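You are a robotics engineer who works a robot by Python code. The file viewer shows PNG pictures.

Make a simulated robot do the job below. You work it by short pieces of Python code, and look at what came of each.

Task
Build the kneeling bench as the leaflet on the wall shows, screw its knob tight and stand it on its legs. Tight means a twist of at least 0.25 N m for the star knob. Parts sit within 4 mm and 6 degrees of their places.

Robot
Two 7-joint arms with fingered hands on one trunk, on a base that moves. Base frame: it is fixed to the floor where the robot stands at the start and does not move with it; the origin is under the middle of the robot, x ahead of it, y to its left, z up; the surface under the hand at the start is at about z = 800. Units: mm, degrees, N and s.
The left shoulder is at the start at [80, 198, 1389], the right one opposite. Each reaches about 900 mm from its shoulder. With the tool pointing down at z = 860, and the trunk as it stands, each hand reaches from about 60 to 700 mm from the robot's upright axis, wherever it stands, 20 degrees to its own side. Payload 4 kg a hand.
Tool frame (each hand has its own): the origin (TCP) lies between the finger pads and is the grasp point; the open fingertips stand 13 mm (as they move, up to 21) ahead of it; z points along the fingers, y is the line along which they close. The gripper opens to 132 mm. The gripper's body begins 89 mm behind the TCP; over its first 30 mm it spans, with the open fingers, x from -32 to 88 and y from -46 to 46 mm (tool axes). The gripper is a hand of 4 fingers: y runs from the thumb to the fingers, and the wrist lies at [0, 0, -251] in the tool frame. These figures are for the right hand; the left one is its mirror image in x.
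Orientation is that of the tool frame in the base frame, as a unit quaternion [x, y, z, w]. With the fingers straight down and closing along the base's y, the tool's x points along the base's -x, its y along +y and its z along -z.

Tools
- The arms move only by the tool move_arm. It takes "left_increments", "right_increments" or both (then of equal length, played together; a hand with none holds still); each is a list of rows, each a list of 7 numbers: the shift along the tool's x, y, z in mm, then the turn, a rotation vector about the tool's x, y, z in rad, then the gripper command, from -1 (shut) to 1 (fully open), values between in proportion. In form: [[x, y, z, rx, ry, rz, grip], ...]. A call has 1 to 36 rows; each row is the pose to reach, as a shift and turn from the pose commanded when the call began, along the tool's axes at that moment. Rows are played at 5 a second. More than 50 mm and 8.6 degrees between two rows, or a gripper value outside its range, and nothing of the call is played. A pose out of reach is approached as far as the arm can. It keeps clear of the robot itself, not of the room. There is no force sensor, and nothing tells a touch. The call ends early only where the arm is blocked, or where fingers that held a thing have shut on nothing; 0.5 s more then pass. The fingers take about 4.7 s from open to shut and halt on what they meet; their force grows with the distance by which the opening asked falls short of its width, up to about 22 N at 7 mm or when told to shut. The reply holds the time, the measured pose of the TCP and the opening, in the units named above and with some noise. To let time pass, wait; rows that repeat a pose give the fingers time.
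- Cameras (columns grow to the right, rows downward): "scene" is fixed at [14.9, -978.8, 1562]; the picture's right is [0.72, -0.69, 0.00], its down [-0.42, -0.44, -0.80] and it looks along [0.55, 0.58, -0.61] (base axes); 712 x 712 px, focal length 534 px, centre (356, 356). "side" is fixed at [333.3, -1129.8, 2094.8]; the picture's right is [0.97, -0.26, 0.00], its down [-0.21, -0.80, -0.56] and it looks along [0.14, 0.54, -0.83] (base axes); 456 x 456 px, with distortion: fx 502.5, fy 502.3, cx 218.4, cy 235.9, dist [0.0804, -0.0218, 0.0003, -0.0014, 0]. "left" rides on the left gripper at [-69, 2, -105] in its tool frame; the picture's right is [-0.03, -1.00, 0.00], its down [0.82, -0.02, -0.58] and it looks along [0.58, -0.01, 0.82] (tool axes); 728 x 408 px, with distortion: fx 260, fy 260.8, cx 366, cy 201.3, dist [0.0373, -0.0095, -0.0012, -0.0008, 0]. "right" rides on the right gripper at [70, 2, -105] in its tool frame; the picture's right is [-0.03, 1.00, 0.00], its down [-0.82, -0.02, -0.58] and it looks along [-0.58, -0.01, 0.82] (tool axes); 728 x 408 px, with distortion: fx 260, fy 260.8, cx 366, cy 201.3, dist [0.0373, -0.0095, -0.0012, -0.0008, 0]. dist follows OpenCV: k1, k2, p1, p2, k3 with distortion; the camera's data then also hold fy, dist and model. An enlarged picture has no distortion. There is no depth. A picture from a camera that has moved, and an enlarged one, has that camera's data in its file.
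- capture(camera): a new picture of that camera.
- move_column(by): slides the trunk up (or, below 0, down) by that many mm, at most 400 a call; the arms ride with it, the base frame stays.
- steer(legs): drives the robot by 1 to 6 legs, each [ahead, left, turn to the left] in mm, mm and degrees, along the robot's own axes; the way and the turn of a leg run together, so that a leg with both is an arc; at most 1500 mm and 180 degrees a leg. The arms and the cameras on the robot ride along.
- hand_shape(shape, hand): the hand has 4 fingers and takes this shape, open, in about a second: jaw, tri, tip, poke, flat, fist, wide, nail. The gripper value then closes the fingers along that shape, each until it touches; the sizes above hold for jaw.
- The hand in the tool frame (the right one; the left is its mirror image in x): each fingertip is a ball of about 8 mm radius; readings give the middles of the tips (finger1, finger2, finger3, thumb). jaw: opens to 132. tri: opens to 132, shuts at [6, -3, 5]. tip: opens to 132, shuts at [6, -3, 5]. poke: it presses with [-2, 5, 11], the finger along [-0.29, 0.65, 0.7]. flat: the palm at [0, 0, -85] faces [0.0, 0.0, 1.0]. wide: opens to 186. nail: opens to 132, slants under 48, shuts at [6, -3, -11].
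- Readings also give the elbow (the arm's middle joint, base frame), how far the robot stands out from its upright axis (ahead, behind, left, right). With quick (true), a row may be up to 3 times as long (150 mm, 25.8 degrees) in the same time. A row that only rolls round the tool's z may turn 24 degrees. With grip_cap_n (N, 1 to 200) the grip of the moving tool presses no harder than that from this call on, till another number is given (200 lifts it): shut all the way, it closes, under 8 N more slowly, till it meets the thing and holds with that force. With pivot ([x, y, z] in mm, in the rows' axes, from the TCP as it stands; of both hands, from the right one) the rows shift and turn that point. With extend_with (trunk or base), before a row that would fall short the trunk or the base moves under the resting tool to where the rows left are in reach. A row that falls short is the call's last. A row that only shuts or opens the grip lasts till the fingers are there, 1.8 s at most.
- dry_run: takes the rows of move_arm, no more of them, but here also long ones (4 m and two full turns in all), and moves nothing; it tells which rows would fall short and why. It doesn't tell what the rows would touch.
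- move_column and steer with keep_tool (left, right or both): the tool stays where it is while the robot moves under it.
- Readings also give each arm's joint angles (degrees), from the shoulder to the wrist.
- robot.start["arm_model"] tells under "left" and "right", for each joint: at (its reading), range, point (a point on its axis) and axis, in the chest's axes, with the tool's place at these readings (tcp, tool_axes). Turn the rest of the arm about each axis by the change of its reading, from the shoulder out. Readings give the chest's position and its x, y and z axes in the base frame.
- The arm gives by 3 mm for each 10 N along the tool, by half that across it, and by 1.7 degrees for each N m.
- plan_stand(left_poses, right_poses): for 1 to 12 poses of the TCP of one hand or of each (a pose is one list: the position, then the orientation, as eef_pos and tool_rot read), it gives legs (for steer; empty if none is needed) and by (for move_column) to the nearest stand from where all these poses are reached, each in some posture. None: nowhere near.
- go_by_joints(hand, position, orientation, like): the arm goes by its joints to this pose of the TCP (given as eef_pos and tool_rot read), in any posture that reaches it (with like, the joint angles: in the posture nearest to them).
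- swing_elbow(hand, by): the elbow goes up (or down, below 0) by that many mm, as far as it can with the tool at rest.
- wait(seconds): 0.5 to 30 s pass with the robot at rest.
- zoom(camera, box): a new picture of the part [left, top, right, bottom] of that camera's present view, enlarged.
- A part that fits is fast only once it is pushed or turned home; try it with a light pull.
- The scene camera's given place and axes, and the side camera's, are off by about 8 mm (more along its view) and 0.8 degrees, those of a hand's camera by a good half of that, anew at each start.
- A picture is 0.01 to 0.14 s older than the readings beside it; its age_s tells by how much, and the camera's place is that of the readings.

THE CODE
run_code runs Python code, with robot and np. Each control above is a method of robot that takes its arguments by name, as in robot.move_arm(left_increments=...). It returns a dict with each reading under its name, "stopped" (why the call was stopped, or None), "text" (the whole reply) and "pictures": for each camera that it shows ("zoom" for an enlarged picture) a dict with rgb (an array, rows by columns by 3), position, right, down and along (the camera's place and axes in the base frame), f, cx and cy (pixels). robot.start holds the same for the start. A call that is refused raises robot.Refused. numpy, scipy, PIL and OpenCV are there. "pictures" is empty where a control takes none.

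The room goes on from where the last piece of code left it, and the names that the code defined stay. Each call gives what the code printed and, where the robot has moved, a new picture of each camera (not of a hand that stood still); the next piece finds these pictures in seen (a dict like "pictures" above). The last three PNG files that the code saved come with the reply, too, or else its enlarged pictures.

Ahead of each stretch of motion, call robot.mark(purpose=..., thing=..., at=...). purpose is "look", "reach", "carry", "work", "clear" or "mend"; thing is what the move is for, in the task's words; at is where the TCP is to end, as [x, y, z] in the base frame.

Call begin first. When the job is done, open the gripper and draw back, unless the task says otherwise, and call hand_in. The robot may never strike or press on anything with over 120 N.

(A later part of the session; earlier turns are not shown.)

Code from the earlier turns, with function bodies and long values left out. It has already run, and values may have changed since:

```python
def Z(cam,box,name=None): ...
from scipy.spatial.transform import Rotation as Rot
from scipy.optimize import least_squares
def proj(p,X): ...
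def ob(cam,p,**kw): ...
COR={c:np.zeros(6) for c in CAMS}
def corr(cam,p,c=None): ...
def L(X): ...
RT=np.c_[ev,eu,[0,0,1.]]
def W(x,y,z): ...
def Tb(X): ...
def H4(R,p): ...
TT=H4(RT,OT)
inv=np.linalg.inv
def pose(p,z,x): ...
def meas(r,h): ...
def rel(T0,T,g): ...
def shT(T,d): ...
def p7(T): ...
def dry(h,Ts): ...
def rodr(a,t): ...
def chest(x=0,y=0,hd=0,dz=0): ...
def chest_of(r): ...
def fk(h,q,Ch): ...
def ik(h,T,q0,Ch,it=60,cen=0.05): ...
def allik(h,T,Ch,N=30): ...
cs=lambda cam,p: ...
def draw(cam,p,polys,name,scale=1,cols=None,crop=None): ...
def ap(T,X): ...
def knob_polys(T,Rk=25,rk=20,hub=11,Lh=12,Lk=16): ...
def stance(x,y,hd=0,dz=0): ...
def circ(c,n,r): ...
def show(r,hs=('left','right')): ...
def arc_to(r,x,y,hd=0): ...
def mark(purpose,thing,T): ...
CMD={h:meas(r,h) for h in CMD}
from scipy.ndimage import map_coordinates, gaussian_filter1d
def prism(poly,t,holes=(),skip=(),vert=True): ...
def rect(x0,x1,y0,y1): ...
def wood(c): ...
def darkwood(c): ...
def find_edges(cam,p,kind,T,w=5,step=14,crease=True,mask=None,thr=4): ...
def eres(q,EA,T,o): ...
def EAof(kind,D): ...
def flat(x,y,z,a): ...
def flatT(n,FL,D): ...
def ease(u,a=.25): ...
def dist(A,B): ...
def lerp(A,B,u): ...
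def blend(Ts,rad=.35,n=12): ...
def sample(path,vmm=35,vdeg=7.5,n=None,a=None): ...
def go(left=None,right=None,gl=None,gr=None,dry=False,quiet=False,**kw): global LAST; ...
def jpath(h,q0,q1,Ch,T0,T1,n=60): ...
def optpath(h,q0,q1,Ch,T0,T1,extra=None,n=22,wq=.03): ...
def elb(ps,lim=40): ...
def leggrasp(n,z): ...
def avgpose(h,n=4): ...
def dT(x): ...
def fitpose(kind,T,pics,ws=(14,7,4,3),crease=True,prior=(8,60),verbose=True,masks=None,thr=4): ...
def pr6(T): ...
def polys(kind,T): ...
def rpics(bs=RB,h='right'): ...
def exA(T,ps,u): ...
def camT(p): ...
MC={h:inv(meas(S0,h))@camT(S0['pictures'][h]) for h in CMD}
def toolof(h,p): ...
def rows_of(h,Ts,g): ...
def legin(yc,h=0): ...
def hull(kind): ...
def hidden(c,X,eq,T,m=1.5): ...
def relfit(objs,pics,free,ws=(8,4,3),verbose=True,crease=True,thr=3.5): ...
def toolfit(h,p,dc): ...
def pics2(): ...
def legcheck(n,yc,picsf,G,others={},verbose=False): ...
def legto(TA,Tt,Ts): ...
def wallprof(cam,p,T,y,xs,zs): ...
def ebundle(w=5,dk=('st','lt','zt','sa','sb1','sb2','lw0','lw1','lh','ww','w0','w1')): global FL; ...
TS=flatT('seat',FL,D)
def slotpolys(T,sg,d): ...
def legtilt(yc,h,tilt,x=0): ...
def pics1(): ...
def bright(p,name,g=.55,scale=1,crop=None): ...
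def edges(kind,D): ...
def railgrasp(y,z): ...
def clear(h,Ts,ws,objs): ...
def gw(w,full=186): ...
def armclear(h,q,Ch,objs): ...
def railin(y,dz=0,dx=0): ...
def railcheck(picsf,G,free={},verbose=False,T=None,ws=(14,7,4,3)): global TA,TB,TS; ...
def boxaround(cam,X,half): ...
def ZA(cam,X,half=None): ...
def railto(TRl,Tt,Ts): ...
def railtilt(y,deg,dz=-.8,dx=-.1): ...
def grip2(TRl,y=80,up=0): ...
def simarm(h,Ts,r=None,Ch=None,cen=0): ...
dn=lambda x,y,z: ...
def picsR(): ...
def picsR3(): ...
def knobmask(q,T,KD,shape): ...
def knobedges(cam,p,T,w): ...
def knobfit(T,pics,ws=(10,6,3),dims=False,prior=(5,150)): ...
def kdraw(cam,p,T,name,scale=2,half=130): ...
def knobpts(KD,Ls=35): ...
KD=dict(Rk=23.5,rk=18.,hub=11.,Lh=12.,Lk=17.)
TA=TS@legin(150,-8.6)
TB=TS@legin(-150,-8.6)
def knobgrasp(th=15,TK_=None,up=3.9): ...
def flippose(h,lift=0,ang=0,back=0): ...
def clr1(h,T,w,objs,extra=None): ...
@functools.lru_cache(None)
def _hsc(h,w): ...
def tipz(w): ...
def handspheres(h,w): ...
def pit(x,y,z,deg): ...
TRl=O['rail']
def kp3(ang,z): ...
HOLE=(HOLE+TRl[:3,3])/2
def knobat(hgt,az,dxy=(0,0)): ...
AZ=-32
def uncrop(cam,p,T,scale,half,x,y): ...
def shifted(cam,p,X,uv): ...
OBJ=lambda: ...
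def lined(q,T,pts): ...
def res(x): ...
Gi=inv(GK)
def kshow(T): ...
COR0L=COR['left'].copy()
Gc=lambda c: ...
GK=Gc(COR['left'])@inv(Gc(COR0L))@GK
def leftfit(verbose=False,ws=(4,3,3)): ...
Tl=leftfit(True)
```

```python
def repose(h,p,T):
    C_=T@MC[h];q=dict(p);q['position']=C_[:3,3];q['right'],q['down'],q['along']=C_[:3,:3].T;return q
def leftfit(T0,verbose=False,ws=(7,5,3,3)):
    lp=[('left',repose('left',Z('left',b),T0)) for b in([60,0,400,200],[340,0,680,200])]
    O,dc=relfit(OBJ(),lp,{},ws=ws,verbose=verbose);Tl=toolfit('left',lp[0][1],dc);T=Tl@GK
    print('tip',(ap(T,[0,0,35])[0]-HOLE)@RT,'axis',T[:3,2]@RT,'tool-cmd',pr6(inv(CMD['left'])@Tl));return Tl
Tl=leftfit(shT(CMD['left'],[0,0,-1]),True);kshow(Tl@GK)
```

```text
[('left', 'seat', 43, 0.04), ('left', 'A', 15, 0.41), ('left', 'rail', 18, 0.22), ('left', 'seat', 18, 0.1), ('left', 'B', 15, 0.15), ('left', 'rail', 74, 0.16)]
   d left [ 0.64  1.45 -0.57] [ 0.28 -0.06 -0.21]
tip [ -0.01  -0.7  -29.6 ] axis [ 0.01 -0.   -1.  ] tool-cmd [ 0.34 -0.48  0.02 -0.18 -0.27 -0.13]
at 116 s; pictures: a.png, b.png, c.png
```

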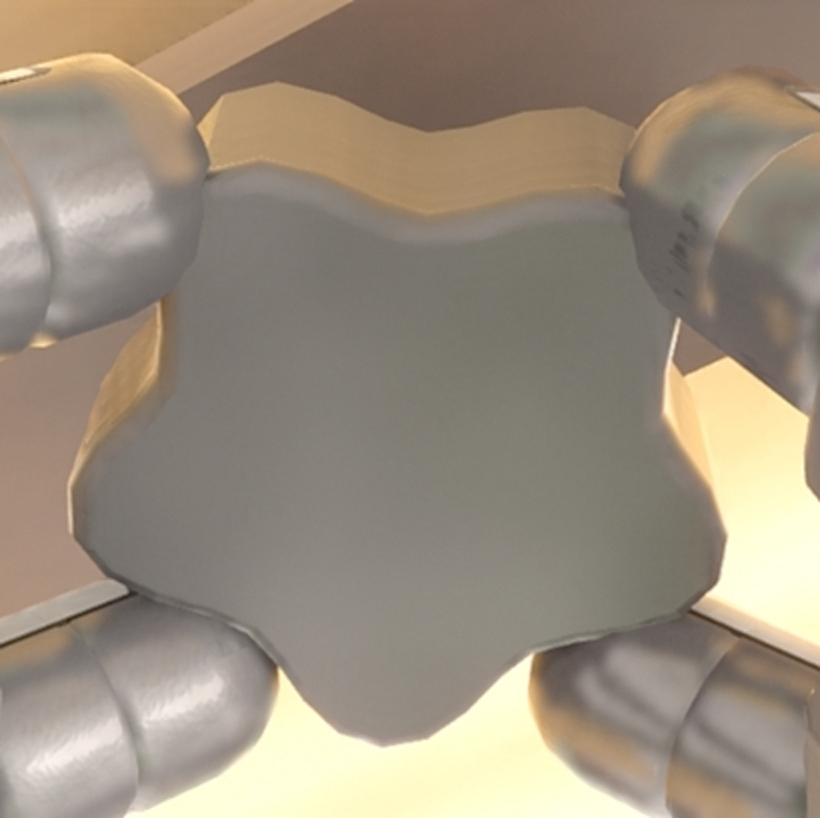

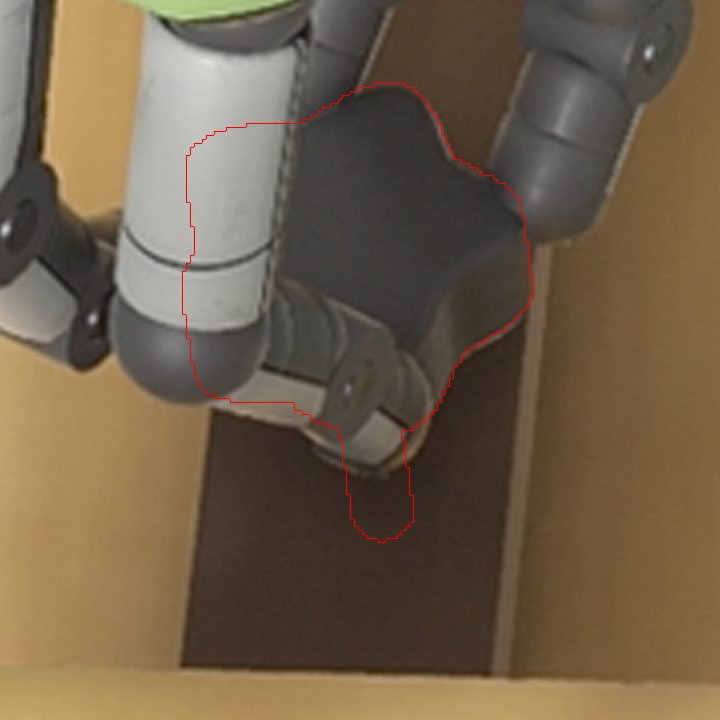

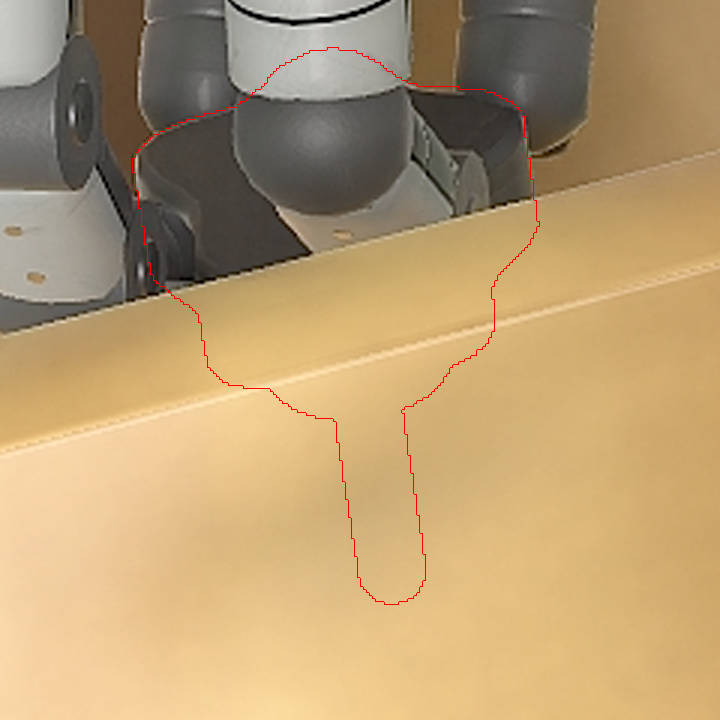

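```python
CMD['left']=shT(Tl,[0,0,-1.8]);Gi=inv(GK)
K0=Tl@GK;az0=np.degrees(np.arctan2(*(K0[:3,0]@RT)[[1,0]]));print(az0)
us=ease(np.arange(1,37)/36,.055)
pl=[knobat(-31.5-1.1*u,az0-288*u,(-.3,-.35))@Gi for u in us]
print(max(dist(a,b)[1] for a,b in zip(pl,pl[1:])));t=go(left=pl,dry=True);print(t)
def benchfit(verbose=False):
    ps=[ZA('scene',W(0,-150,950),60),ZA('side',W(0,-130,890)),ZA('side',W(0,120,870)),ZA('scene',W(0,140,890)),('right',Z('right',[250,0,550,240]))]
    O,dc=relfit(OBJ(),ps,{'rail':(1,10),'A':(1,30),'B':(1,30),'seat':(1,10)},ws=(6,4,3),verbose=verbose)
    for n,(k,T) in OBJ().items():print(' moved',n,pr6(inv(T)@O[n]))
    return O
if t.startswith('every'):
    mark('work','star knob',pl[-1])
    r=go(left=pl);print(np.array(r['left_fingertips']))
    Tl=leftfit(lerp(meas(r,'left'),shT(CMD['left'],[0,0,1.5]),.5),True);kshow(Tl@GK);O=benchfit()
```

```text
-31.865505186000323
8.465608465608542
every row is in reach
t 123.5 stopped None base [-16.2, -70.5, -17.1] chest z 1305.5
  left [ -0.11  -3.59 885.6 ] err tool [-0.29 -0.92 -3.45] [0.15 0.06 0.08] w 27.9 q [ -22.    6.   29.   84.   74. -165. -132.]
[[-18.2  19.9   3.8]
 [ 17.6  15.7   2.6]
 [ 17.3 -17.3   3.7]
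 [-18.7 -19.8   4.2]]
   [('left', 'seat', 30, 0.04), ('left', 'A', 8, 0.03), ('left', 'rail', 58, 0.1), ('left', 'seat', 40, 0.07), ('left', 'rail', 18, 0.12)]
   d left [-0.77 -0.8   0.87] [-0.2   0.06  0.2 ]
tip [ -0.46  -0.69 -31.08] axis [-0.   -0.01 -1.  ] tool-cmd [ 0.08  0.13 -1.52  0.24  0.22  0.16]
 moved seat [ 0.13  0.   -0.15  0.11  0.04 -0.04]
 moved A [ 1.02  0.04 -0.3   0.12 -0.22  0.15]
 moved B [-0.   -0.06 -0.31  0.03 -0.16 -0.02]
 moved rail [ 0.19  0.56 -0.36  0.27 -0.04 -0.01]
at 124 s; pictures: scene, left, side, a.png, b.png, c.png
```

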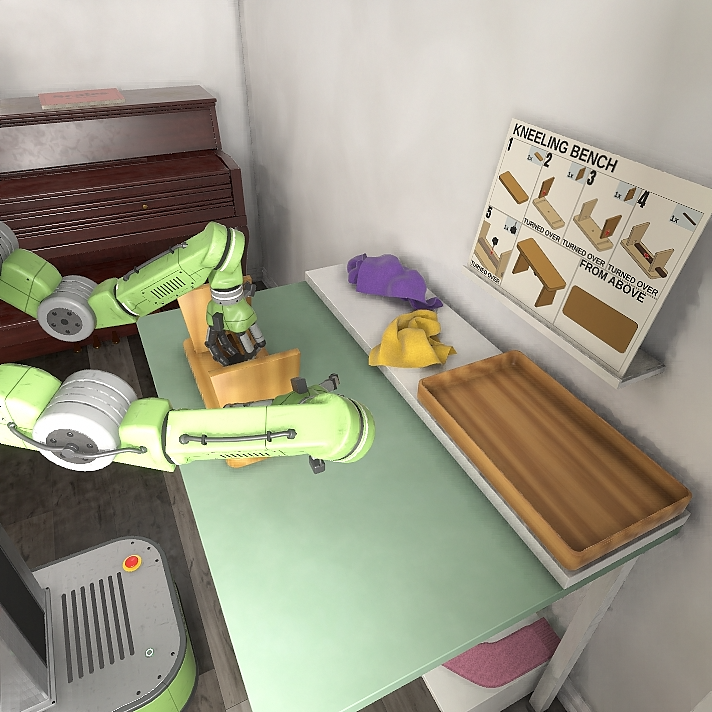

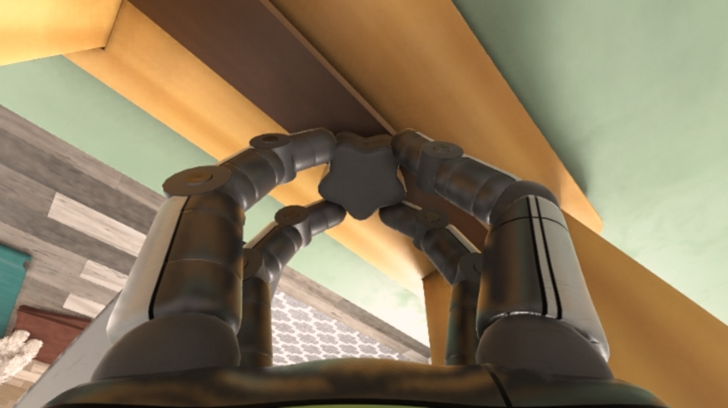

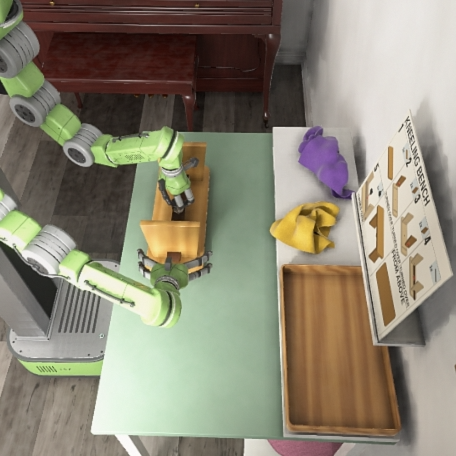

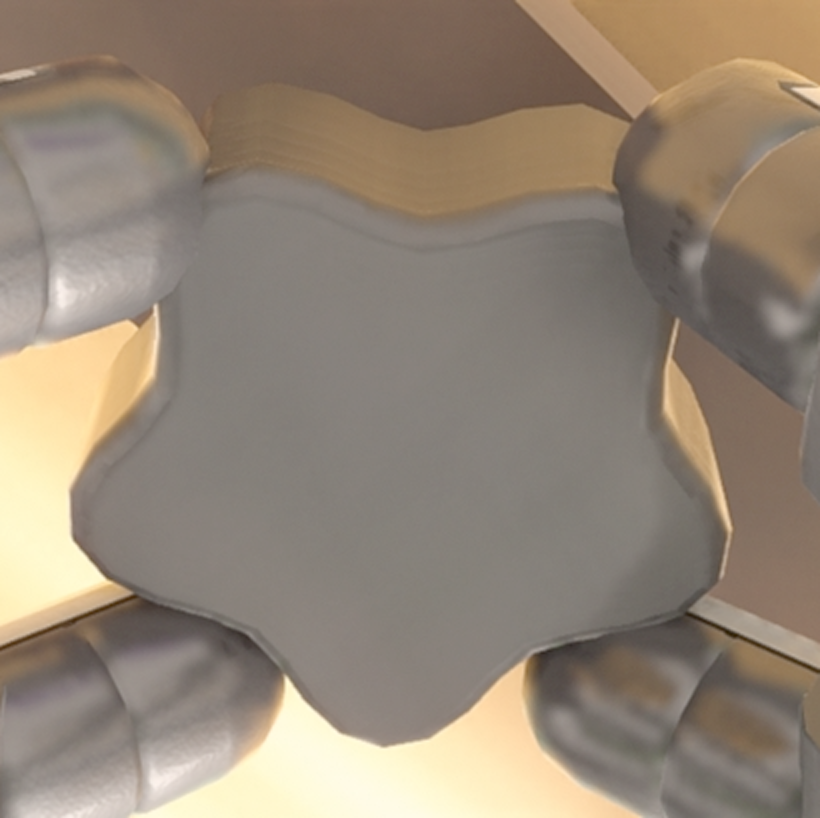

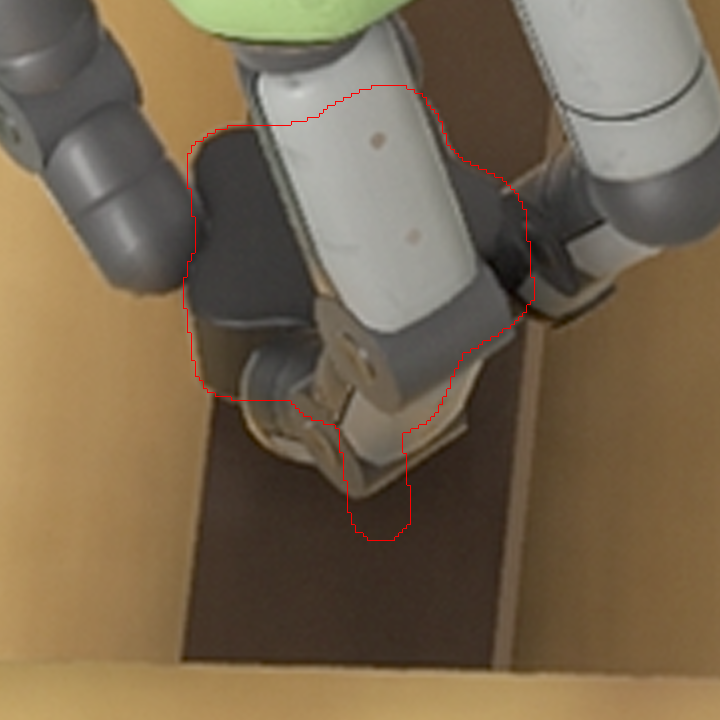

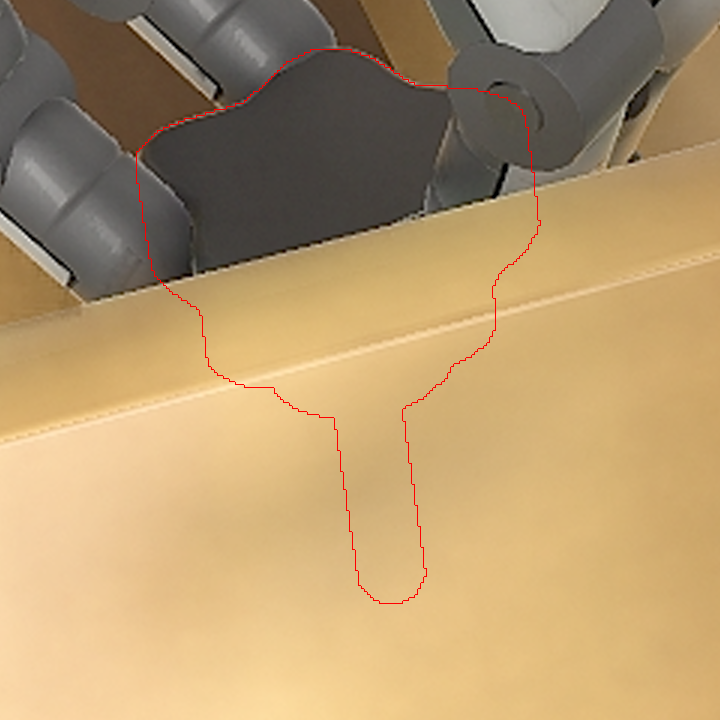

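```python
KAX=Tb(HOLE)[:2]+[-.4,-.45]
def handat(tipdepth,az,dz=0):
    return pose([KAX[0],KAX[1],HOLE[2]+tipdepth+56+5.5+dz],[0,0,-1],[-np.cos(np.radians(az)),-np.sin(np.radians(az)),0])
def rollrows(a0,a1,d0,d1,step=22):
    n=int(np.ceil(abs(a1-a0)/step+1.5));a=min(.45,1-abs(a1-a0)/step/n)
    return [handat(d0+(d1-d0)*u,a0+(a1-a0)*u) for u in ease(np.arange(1,n+1)/n,a)]
c=CMD['left']
r=go(left=[shT(c,[0,0,1.5])]*2,gl=[-1,gw(48,132)],quiet=True);print(r['left_gripper_width'])
pl=[handat(-31.1,az0-288+6)]+rollrows(az0-288+6,az0,-31.1,-31.1)
try:r=go(left=pl)
except robot.Refused as ex:print('refused',ex)
def knobheight(T0,show=True):
    "knob in the thread: fit height and turn only"
    pics=[ZA('scene',HOLE+[0,0,40]),ZA('side',HOLE+[0,0,30])]
    if show:kdraw('side',pics[1][1],T0,'b.png',4,90);kdraw('scene',pics[0][1],T0,'c.png',3,120)
    return pics
TKs=knobat(-31.1,az0,(-.4,-.45));KP=[knobheight(TKs)]
zk5=Z('left',[290,120,436,230]);bright(zk5,'a.png',.6,2,crop=(160,0,570,409))
```

```text
47.5
t 128.9 stopped None base [-16.2, -70.5, -17.1] chest z 1307.3
  left [  0.31  -1.66 883.7 ] err tool [ 0.28  1.09 -0.7 ] [ 0.15  0.31 -0.11] w 46.6 q [ -21.  -17.   87.   29.   43. -124.  121.]
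at 129 s; pictures: scene, left, side, b.png, c.png, a.png
```

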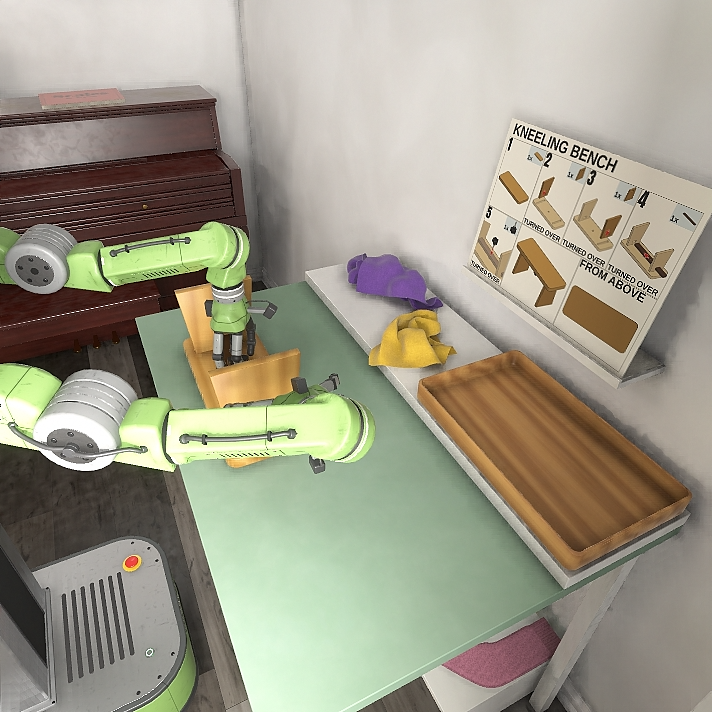

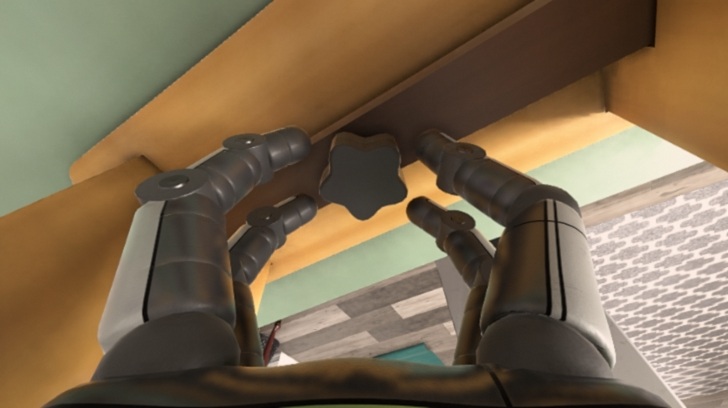

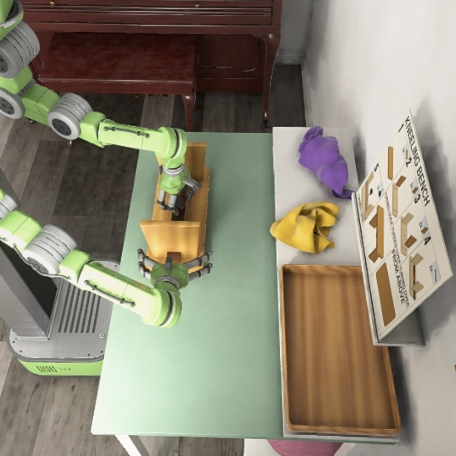

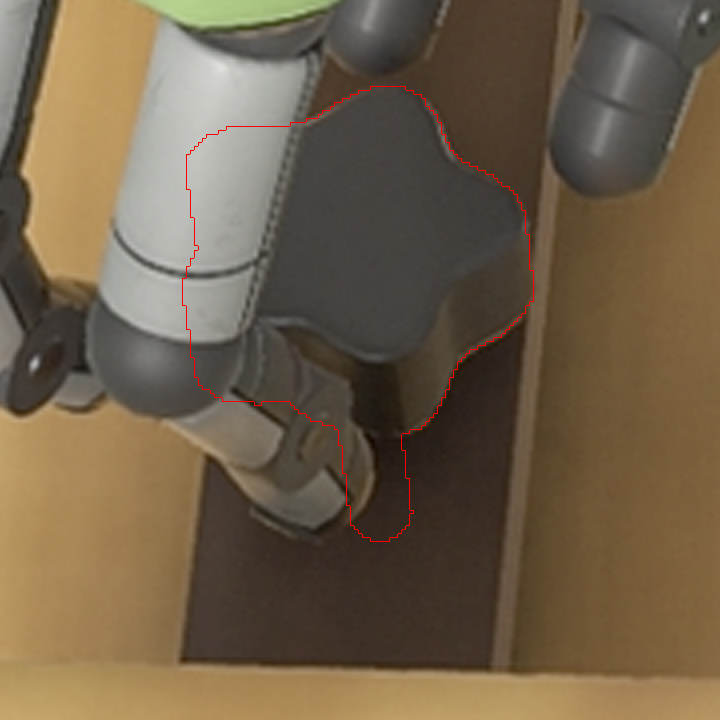

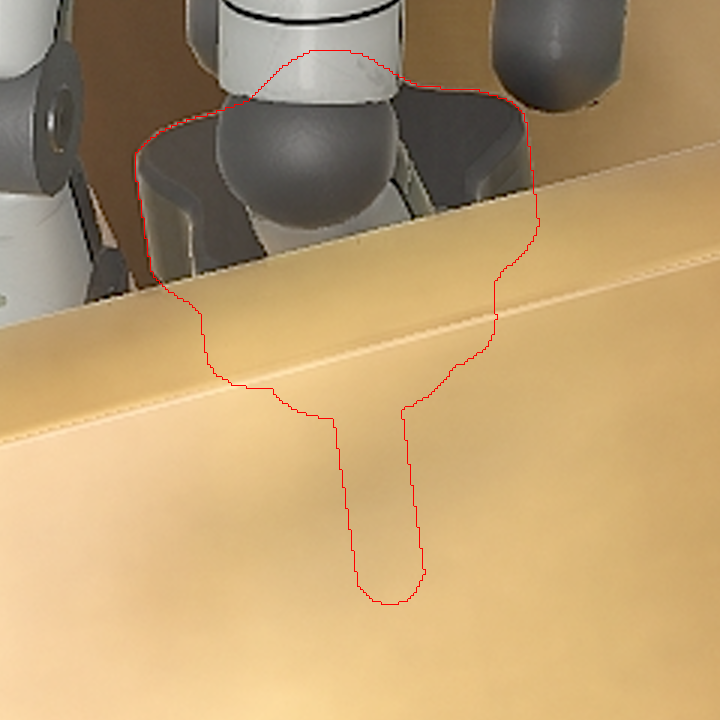

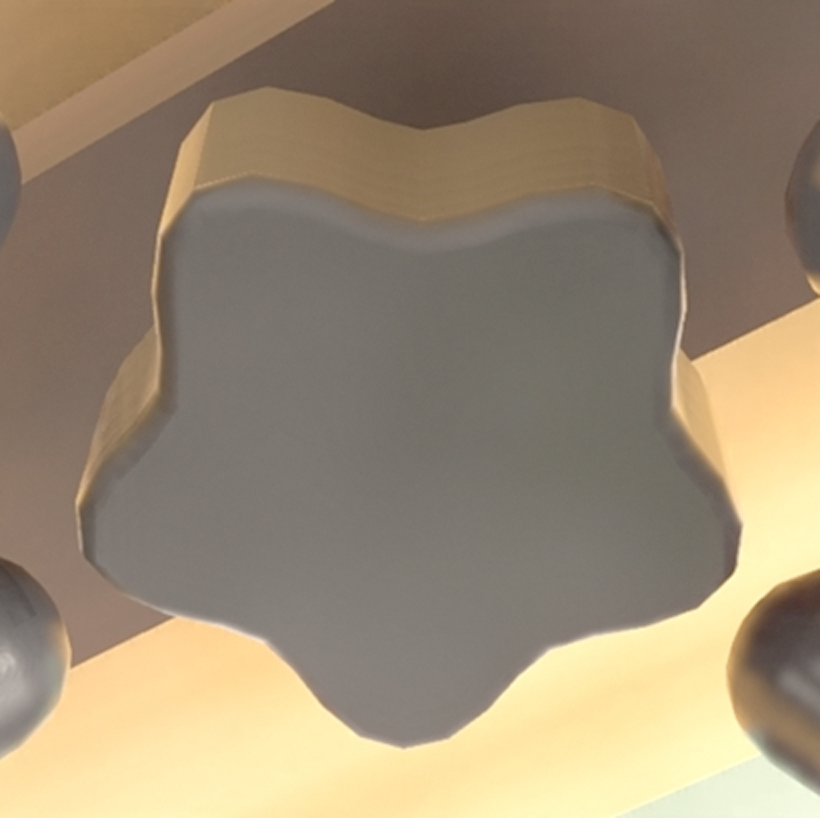

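```python
def kfit2(T0,pics,ws=(4,3,2)):
    T=T0
    for w in ws:
        EO=[e for e in(knobedges(c,p,T,w) for c,p in pics) if len(e[1])];R=np.array(knobpts(KD))
        mk=lambda x:T@H4(rodr([0,0,1],np.radians(x[1])),[0,0,x[0]])
        def res(x):
            r=[]
            for q,o in EO:
                k,i=o[:,0].astype(int),o[:,1].astype(int);X=R[k,i]+o[:,2:3]*(R[k+1,i]-R[k,i]);r.append((((proj(q,ap(mk(x),X))-o[:,3:5])*o[:,5:7]).sum(1))[k<3])
            r=np.concatenate(r);return np.sign(r)*np.sqrt(np.log1p((r/.6)**2))
        s=least_squares(res,[0.,0.],diff_step=None);T=mk(s.x)
    print('knob tip depth',round((ap(T,[0,0,35])[0]-HOLE)[2],2),'az',round(np.degrees(np.arctan2(*(T[:3,0]@RT)[[1,0]])),1),[len(o) for q,o in EO]);return T
TKs=kfit2(TKs,KP[0])
dep=-31.1
r=go(left=[handat(dep,az0)],gl=-1,quiet=True);print(r['left_gripper_width'],np.array(r['left_fingertips']))
if r['left_gripper_width']<36:
    r=go(left=rollrows(az0,az0-288,dep-.5,dep-1.8,18));print(np.array(r['left_fingertips']))
    zk5=Z('left',[290,120,436,230]);bright(zk5,'a.png',.6,2,crop=(160,0,570,409))
    T0=knobat(dep-1.1,az0,(-.4,-.45));pk=knobheight(T0);TKs=kfit2(T0,pk);O=benchfit()
```

```text
knob tip depth -31.24 az -31.8 [19, 14]
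25.1 [[-18.2  20.7   5. ]
 [ 18.1  14.5   4.6]
 [ 17.9 -16.8   3.7]
 [-18.2 -21.9   4.7]]
t 134.7 stopped None base [-16.2, -70.5, -17.0] chest z 1302.7
  left [ -1.14  -1.4  881.6 ] err tool [-0.    1.74 -0.4 ] [-0.49  0.14  0.43] w 25.4 q [ -21.   -3.   48.   69.   64. -152. -146.]
[[-18.2  20.7   5. ]
 [ 17.2  14.3   3.4]
 [ 17.4 -14.5   4.2]
 [-18.4 -21.1   4.3]]
knob tip depth -30.91 az -33.1 [17, 14]
 moved seat [ 0.82 -0.    0.01  0.1   0.08 -0.14]
 moved A [ 1.92  0.27 -0.97  0.02 -0.46  0.24]
 moved B [ 0.37  0.08 -1.29 -0.01 -0.24 -0.03]
 moved rail [ 0.78  1.49 -0.14  0.23 -0.07 -0.06]
at 135 s; pictures: scene, left, side, a.png, b.png, c.png
```

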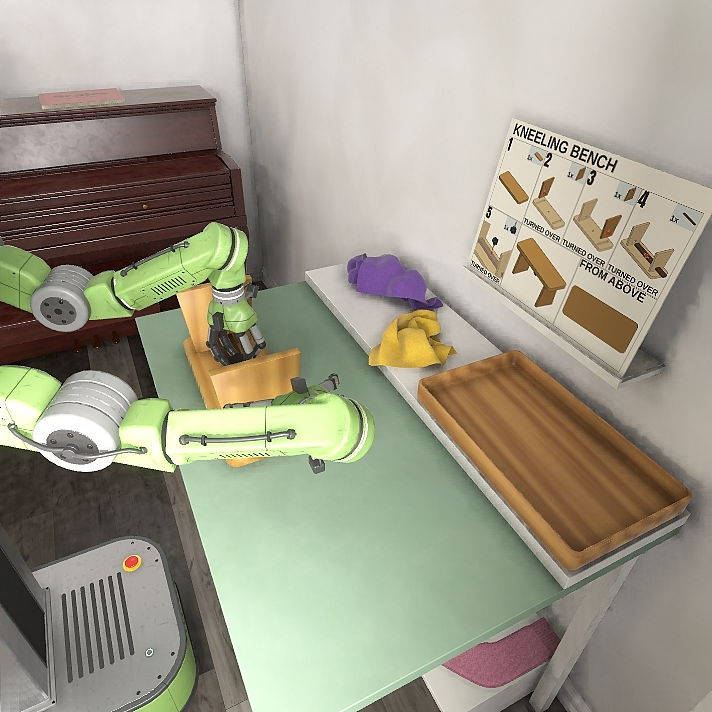

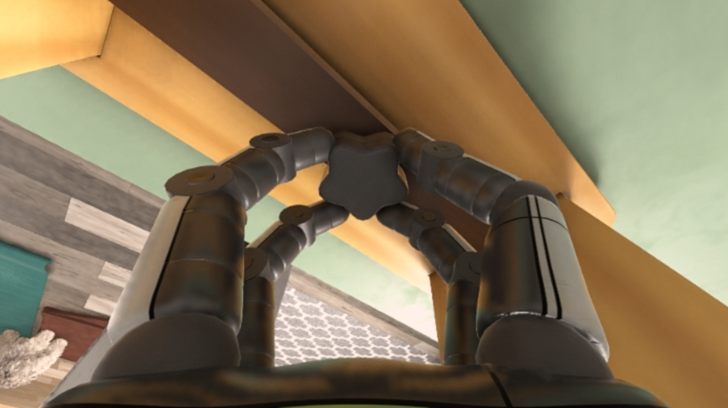

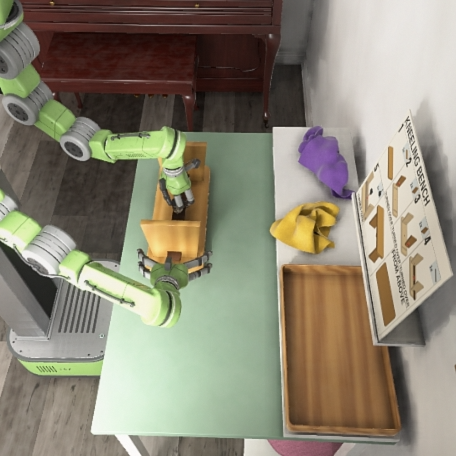

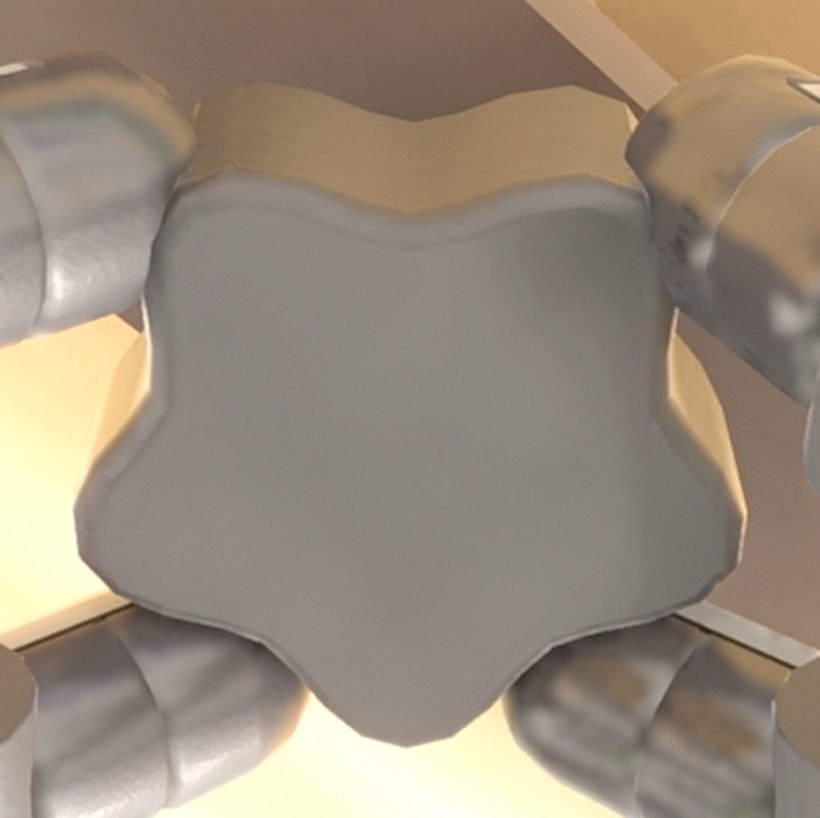

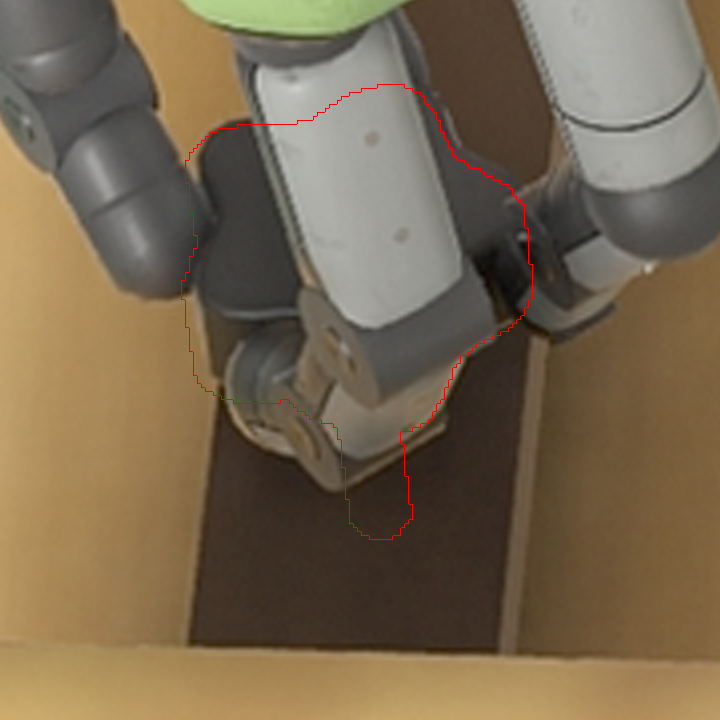

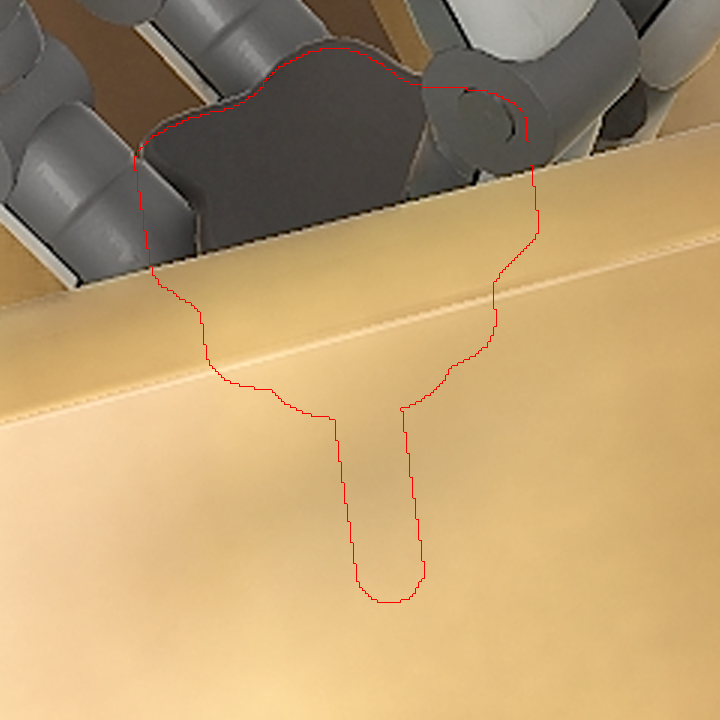

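```python
A_=np.array
def benchfit(verbose=True,ws=(6,4,3)):
    global TS,TA,TB,TRl,HOLE,KAX
    ps=[ZA('scene',W(0,-150,950),60),ZA('side',W(0,-130,860)),ZA('side',W(0,120,850)),ZA('scene',W(0,140,890)),ZA('side',W(0,150,950))]
    O,dc=relfit(OBJ(),ps,{'rail':(A_([3,3,.1]),A_([.5,10,80])),'A':(A_([3,.1,3]),A_([20,80,3])),'B':(A_([3,.1,3]),A_([20,80,3])),'seat':(A_([3,3,.01]),A_([.05,.05,80]))},ws=ws,verbose=False)
    mv=O['seat']@inv(TS);HOLE=ap(mv,HOLE)[0];KAX=Tb(HOLE)[:2]+[-.4,-.45]
    if verbose:
        print(' seat',pr6(inv(TT)@O['seat']),' A',pr6(inv(O['seat']@legin(150))@O['A']),' B',pr6(inv(O['seat']@legin(-150))@O['B']),' rail',pr6(inv(O['seat'])@O['rail']))
    TS=O['seat'];TA=mv@TA;TB=mv@TB;TRl=mv@TRl
    return O
def leftgap(T0):
    "knob's depth from the left camera alone, against the rail and seat"
    lp=[('left',repose('left',Z('left',b),CMD['left'])) for b in([60,0,400,200],[340,0,680,200],[280,110,446,240])]
    O,dc=relfit(OBJ(),lp[:2],{},ws=(9,6,4,3),verbose=False);Tl=toolfit('left',lp[0][1],dc)
    p=repose('left',lp[2][1],Tl);T=knobfit(T0,[('left',p)],ws=(14,8,5,3),prior=(3,A_([4,4,100])))
    print(' left cam: tip',(ap(T,[0,0,35])[0]-HOLE)@RT,'az',np.degrees(np.arctan2(*(T[:3,0]@RT)[[1,0]])),'head in tool',ap(inv(Tl)@T,[0,0,-21]),'tool-cmd',pr6(inv(CMD['left'])@Tl));kdraw('left',p,T,'a.png',2,200)
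    return Tl,T
def unwind(a_from,dep,a_to):
    go(left=[CMD['left']],gl=gw(47,132),quiet=True)
    return go(left=[handat(dep,a_from+6)]+rollrows(a_from+6,a_to,dep,dep))
benchfit();dep=-32.3
unwind(az0-288,dep,az0)
benchfit();T0=knobat(dep,az0,(-.4,-.45));pk=knobheight(T0);TKs=kfit2(T0,pk);Tl,T=leftgap(TKs)
```

```text
seat [  1.03  -0.82 822.83   0.     0.    -0.22]  A [ 0.69 -8.59  0.17  0.05 -0.23  0.16]  B [-0.16 -8.61 -0.45  0.26 -0.12 -0.02]  rail [ 0.5  -0.14 29.77 -0.12 -0.02 -0.12]
t 139.8 stopped None base [-16.2, -70.5, -17.1] chest z 1303.9
  left [  2.24  -0.82 883.7 ] err tool [-0.92  0.49 -1.9 ] [ 0.25  0.26 -0.06] w 48.0 q [ -21.  -16.   89.   26.   42. -122.  120.]
 seat [  1.1   -0.53 822.83   0.    -0.    -0.23]  A [ 0.69 -8.6   0.41  0.01 -0.37  0.19]  B [-0.15 -8.61 -0.36  0.32 -0.14  0.01]  rail [ 0.47 -0.37 29.77 -0.12  0.02 -0.11]
knob tip depth -32.82 az -30.5 [18, 16]
  knob fit [111] 0.47
 left cam: tip [ -0.93  -0.36 -32.66] az -31.891639738959768 head in tool [[ 0.27 -0.8   5.08]] tool-cmd [0.36 0.78 0.79 0.28 0.11 0.11]
at 140 s; pictures: scene, left, side, b.png, c.png, a.png
```

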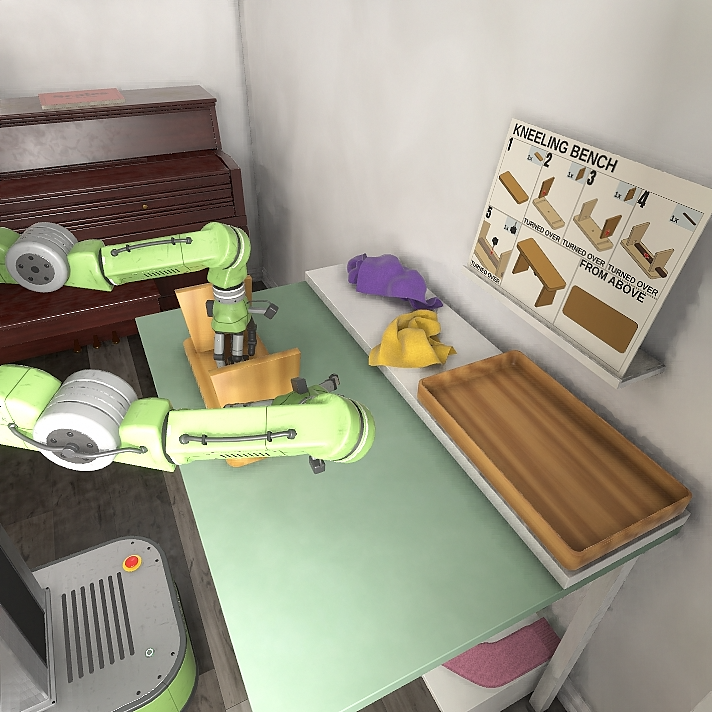

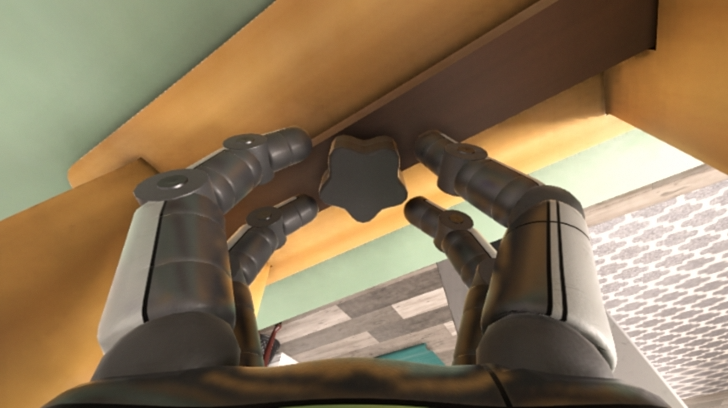

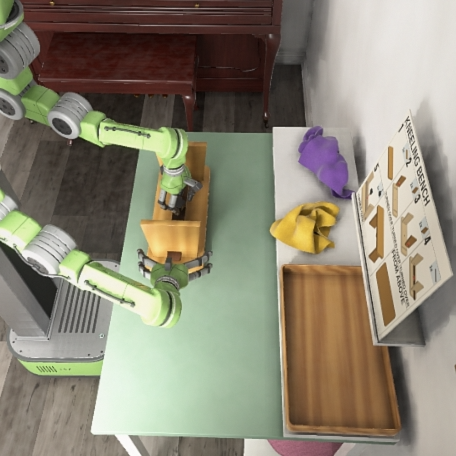

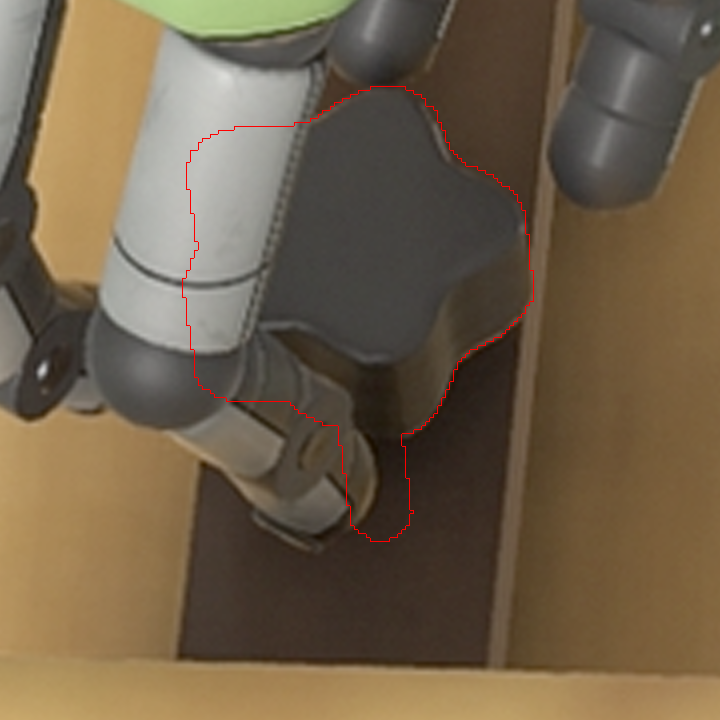

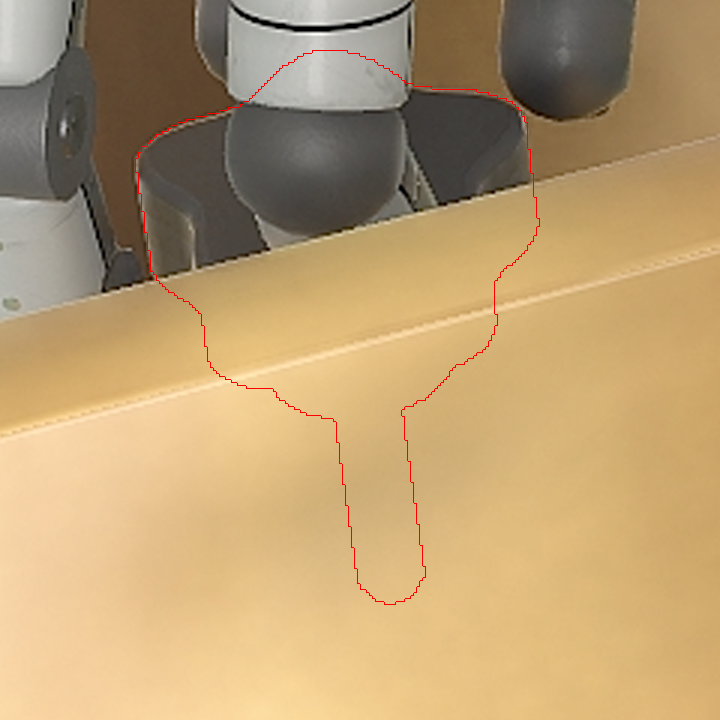

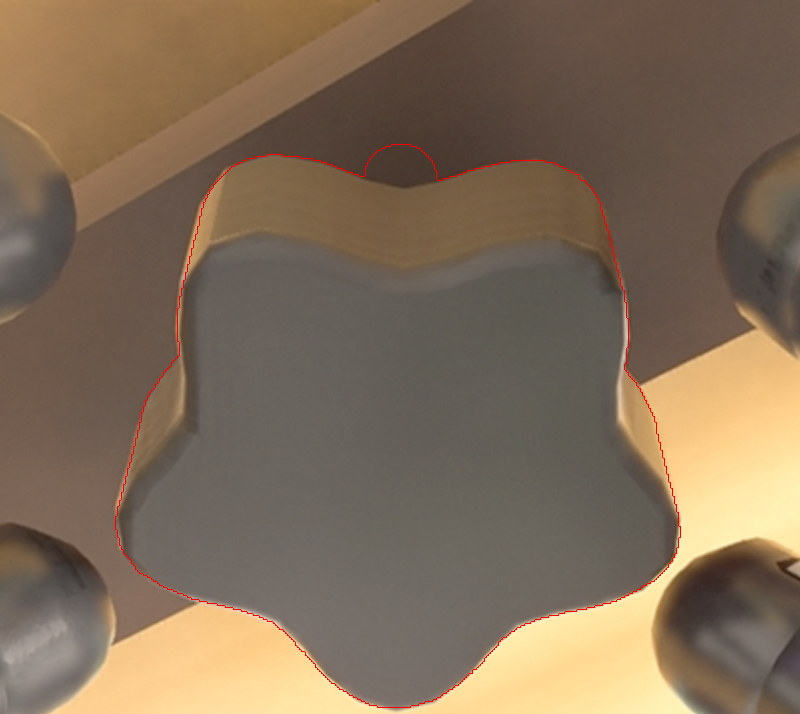

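```python
def seatyaw(): return pr6(inv(TT)@TS)[5]
def coarseyaw():
    "turn of the bench about the knob, from the side camera"
    p=Z('side',[120,120,240,290]);q=corr('side',p);im=p['rgb'].astype(float);wd=wood(im.transpose(2,0,1)).astype(float);gn=((im[...,1]>im[...,0]*1.08)&(im[...,2]>im[...,0]*.9)).astype(float)
    t=np.linspace(-180,180,40);u=np.linspace(-55,55,12)
    ring=lambda m:np.r_[np.c_[0*t+85+m,t,0*t],np.c_[0*t-85-m,t,0*t],np.c_[u,0*u+210+m,0*u]]
    sc=[]
    for a in np.arange(-45,10,.5):
        T=TS@H4(rodr([0,0,1],np.radians(a)),[0,0,0]);f=lambda A,m:map_coordinates(A,(proj(q,ap(T,ring(m)))-.5).T[::-1],order=1).sum()
        sc.append((f(wd,-1.5)-f(gn,-1.5)+f(gn,3)+f(wd,-6)+f(gn,8),a))
    return max(sc)[1]
def turnstep(a0,a1,d0,d1):
    global TS,TA,TB,TRl
    y0=seatyaw();r=go(left=rollrows(a0,a1,d0,d1,16));a=coarseyaw()
    if abs(a)>.9:
        mv=TS@H4(rodr([0,0,1],np.radians(a)),[0,0,0])@inv(TS);TS,TA,TB,TRl=[mv@T for T in(TS,TA,TB,TRl)]
    benchfit(False);lag=pr6(inv(CMD['left'])@meas(r,'left'))[5];print('  bench turned',round(seatyaw()-y0,2),'coarse',a,np.array(r['left_fingertips'])[:,:2].ravel())
    return abs(seatyaw()-y0)>.8 or bool(r['stopped']) or r['left_gripper_width']>30
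dep=-32.7;CMD['left']=lerp(CMD['left'],Tl,.4)
r=go(left=[handat(dep,az0)]*2,gl=[gw(44,132),-1],quiet=True);print(r['left_gripper_width'])
done=0
for a in(180,216,252,288):
    hit=turnstep(az0-done,az0-a,dep-.3-1.4*done/288,dep-.3-1.4*a/288);done=a
    if hit:break
print(done,hit)
zk5=Z('left',[290,120,436,230]);bright(zk5,'a.png',.6,2,crop=(160,0,570,409))
```

```text
24.5
t 144.8 stopped None base [-16.3, -70.6, -17.1] chest z 1304.4
  left [  1.61  -1.13 880.9 ] err tool [ 0.64  0.4  -0.67] [0.15 0.06 0.56] w 25.1 q [ -21.  -11.   68.   51.   52. -137.  -51.]
  bench turned -0.02 coarse 0.0 [-18.1  21.6  17.8  15.3  17.5 -15.8 -18.8 -19.8]
t 146.1 stopped None base [-16.3, -70.5, -17.0] chest z 1304.5
  left [  1.23  -0.62 882.  ] err tool [ 0.9  -0.11 -1.95] [ 0.01 -0.16  0.42] w 25.1 q [ -21.   -9.   62.   56.   54. -141.  -84.]
  bench turned -0.02 coarse 0.0 [-18.1  21.6  17.8  15.3  17.5 -15.8 -18.8 -19.8]
t 147.5 stopped None base [-16.2, -70.5, -17.1] chest z 1303.5
  left [ -0.8    2.71 881.9 ] err tool [-0.25  1.27 -2.02] [-0.21  0.14  0.6 ] w 24.9 q [ -20.   -7.   57.   61.   58. -145. -117.]
  bench turned -0.06 coarse 0.0 [-18.1  21.6  17.8  15.3  17.5 -15.8 -18.8 -19.8]
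t 148.8 stopped None base [-16.2, -70.5, -17.0] chest z 1303.6
  left [  1.04   5.74 881.2 ] err tool [-0.47  0.15 -1.5 ] [-0.38  0.16  0.31] w 24.9 q [ -20.   -5.   51.   66.   61. -149. -150.]
  bench turned -0.11 coarse -0.5 [-18.1  21.6  17.8  15.3  17.5 -15.8 -18.8 -19.8]
288 False
at 149 s; pictures: scene, left, side, a.png
```

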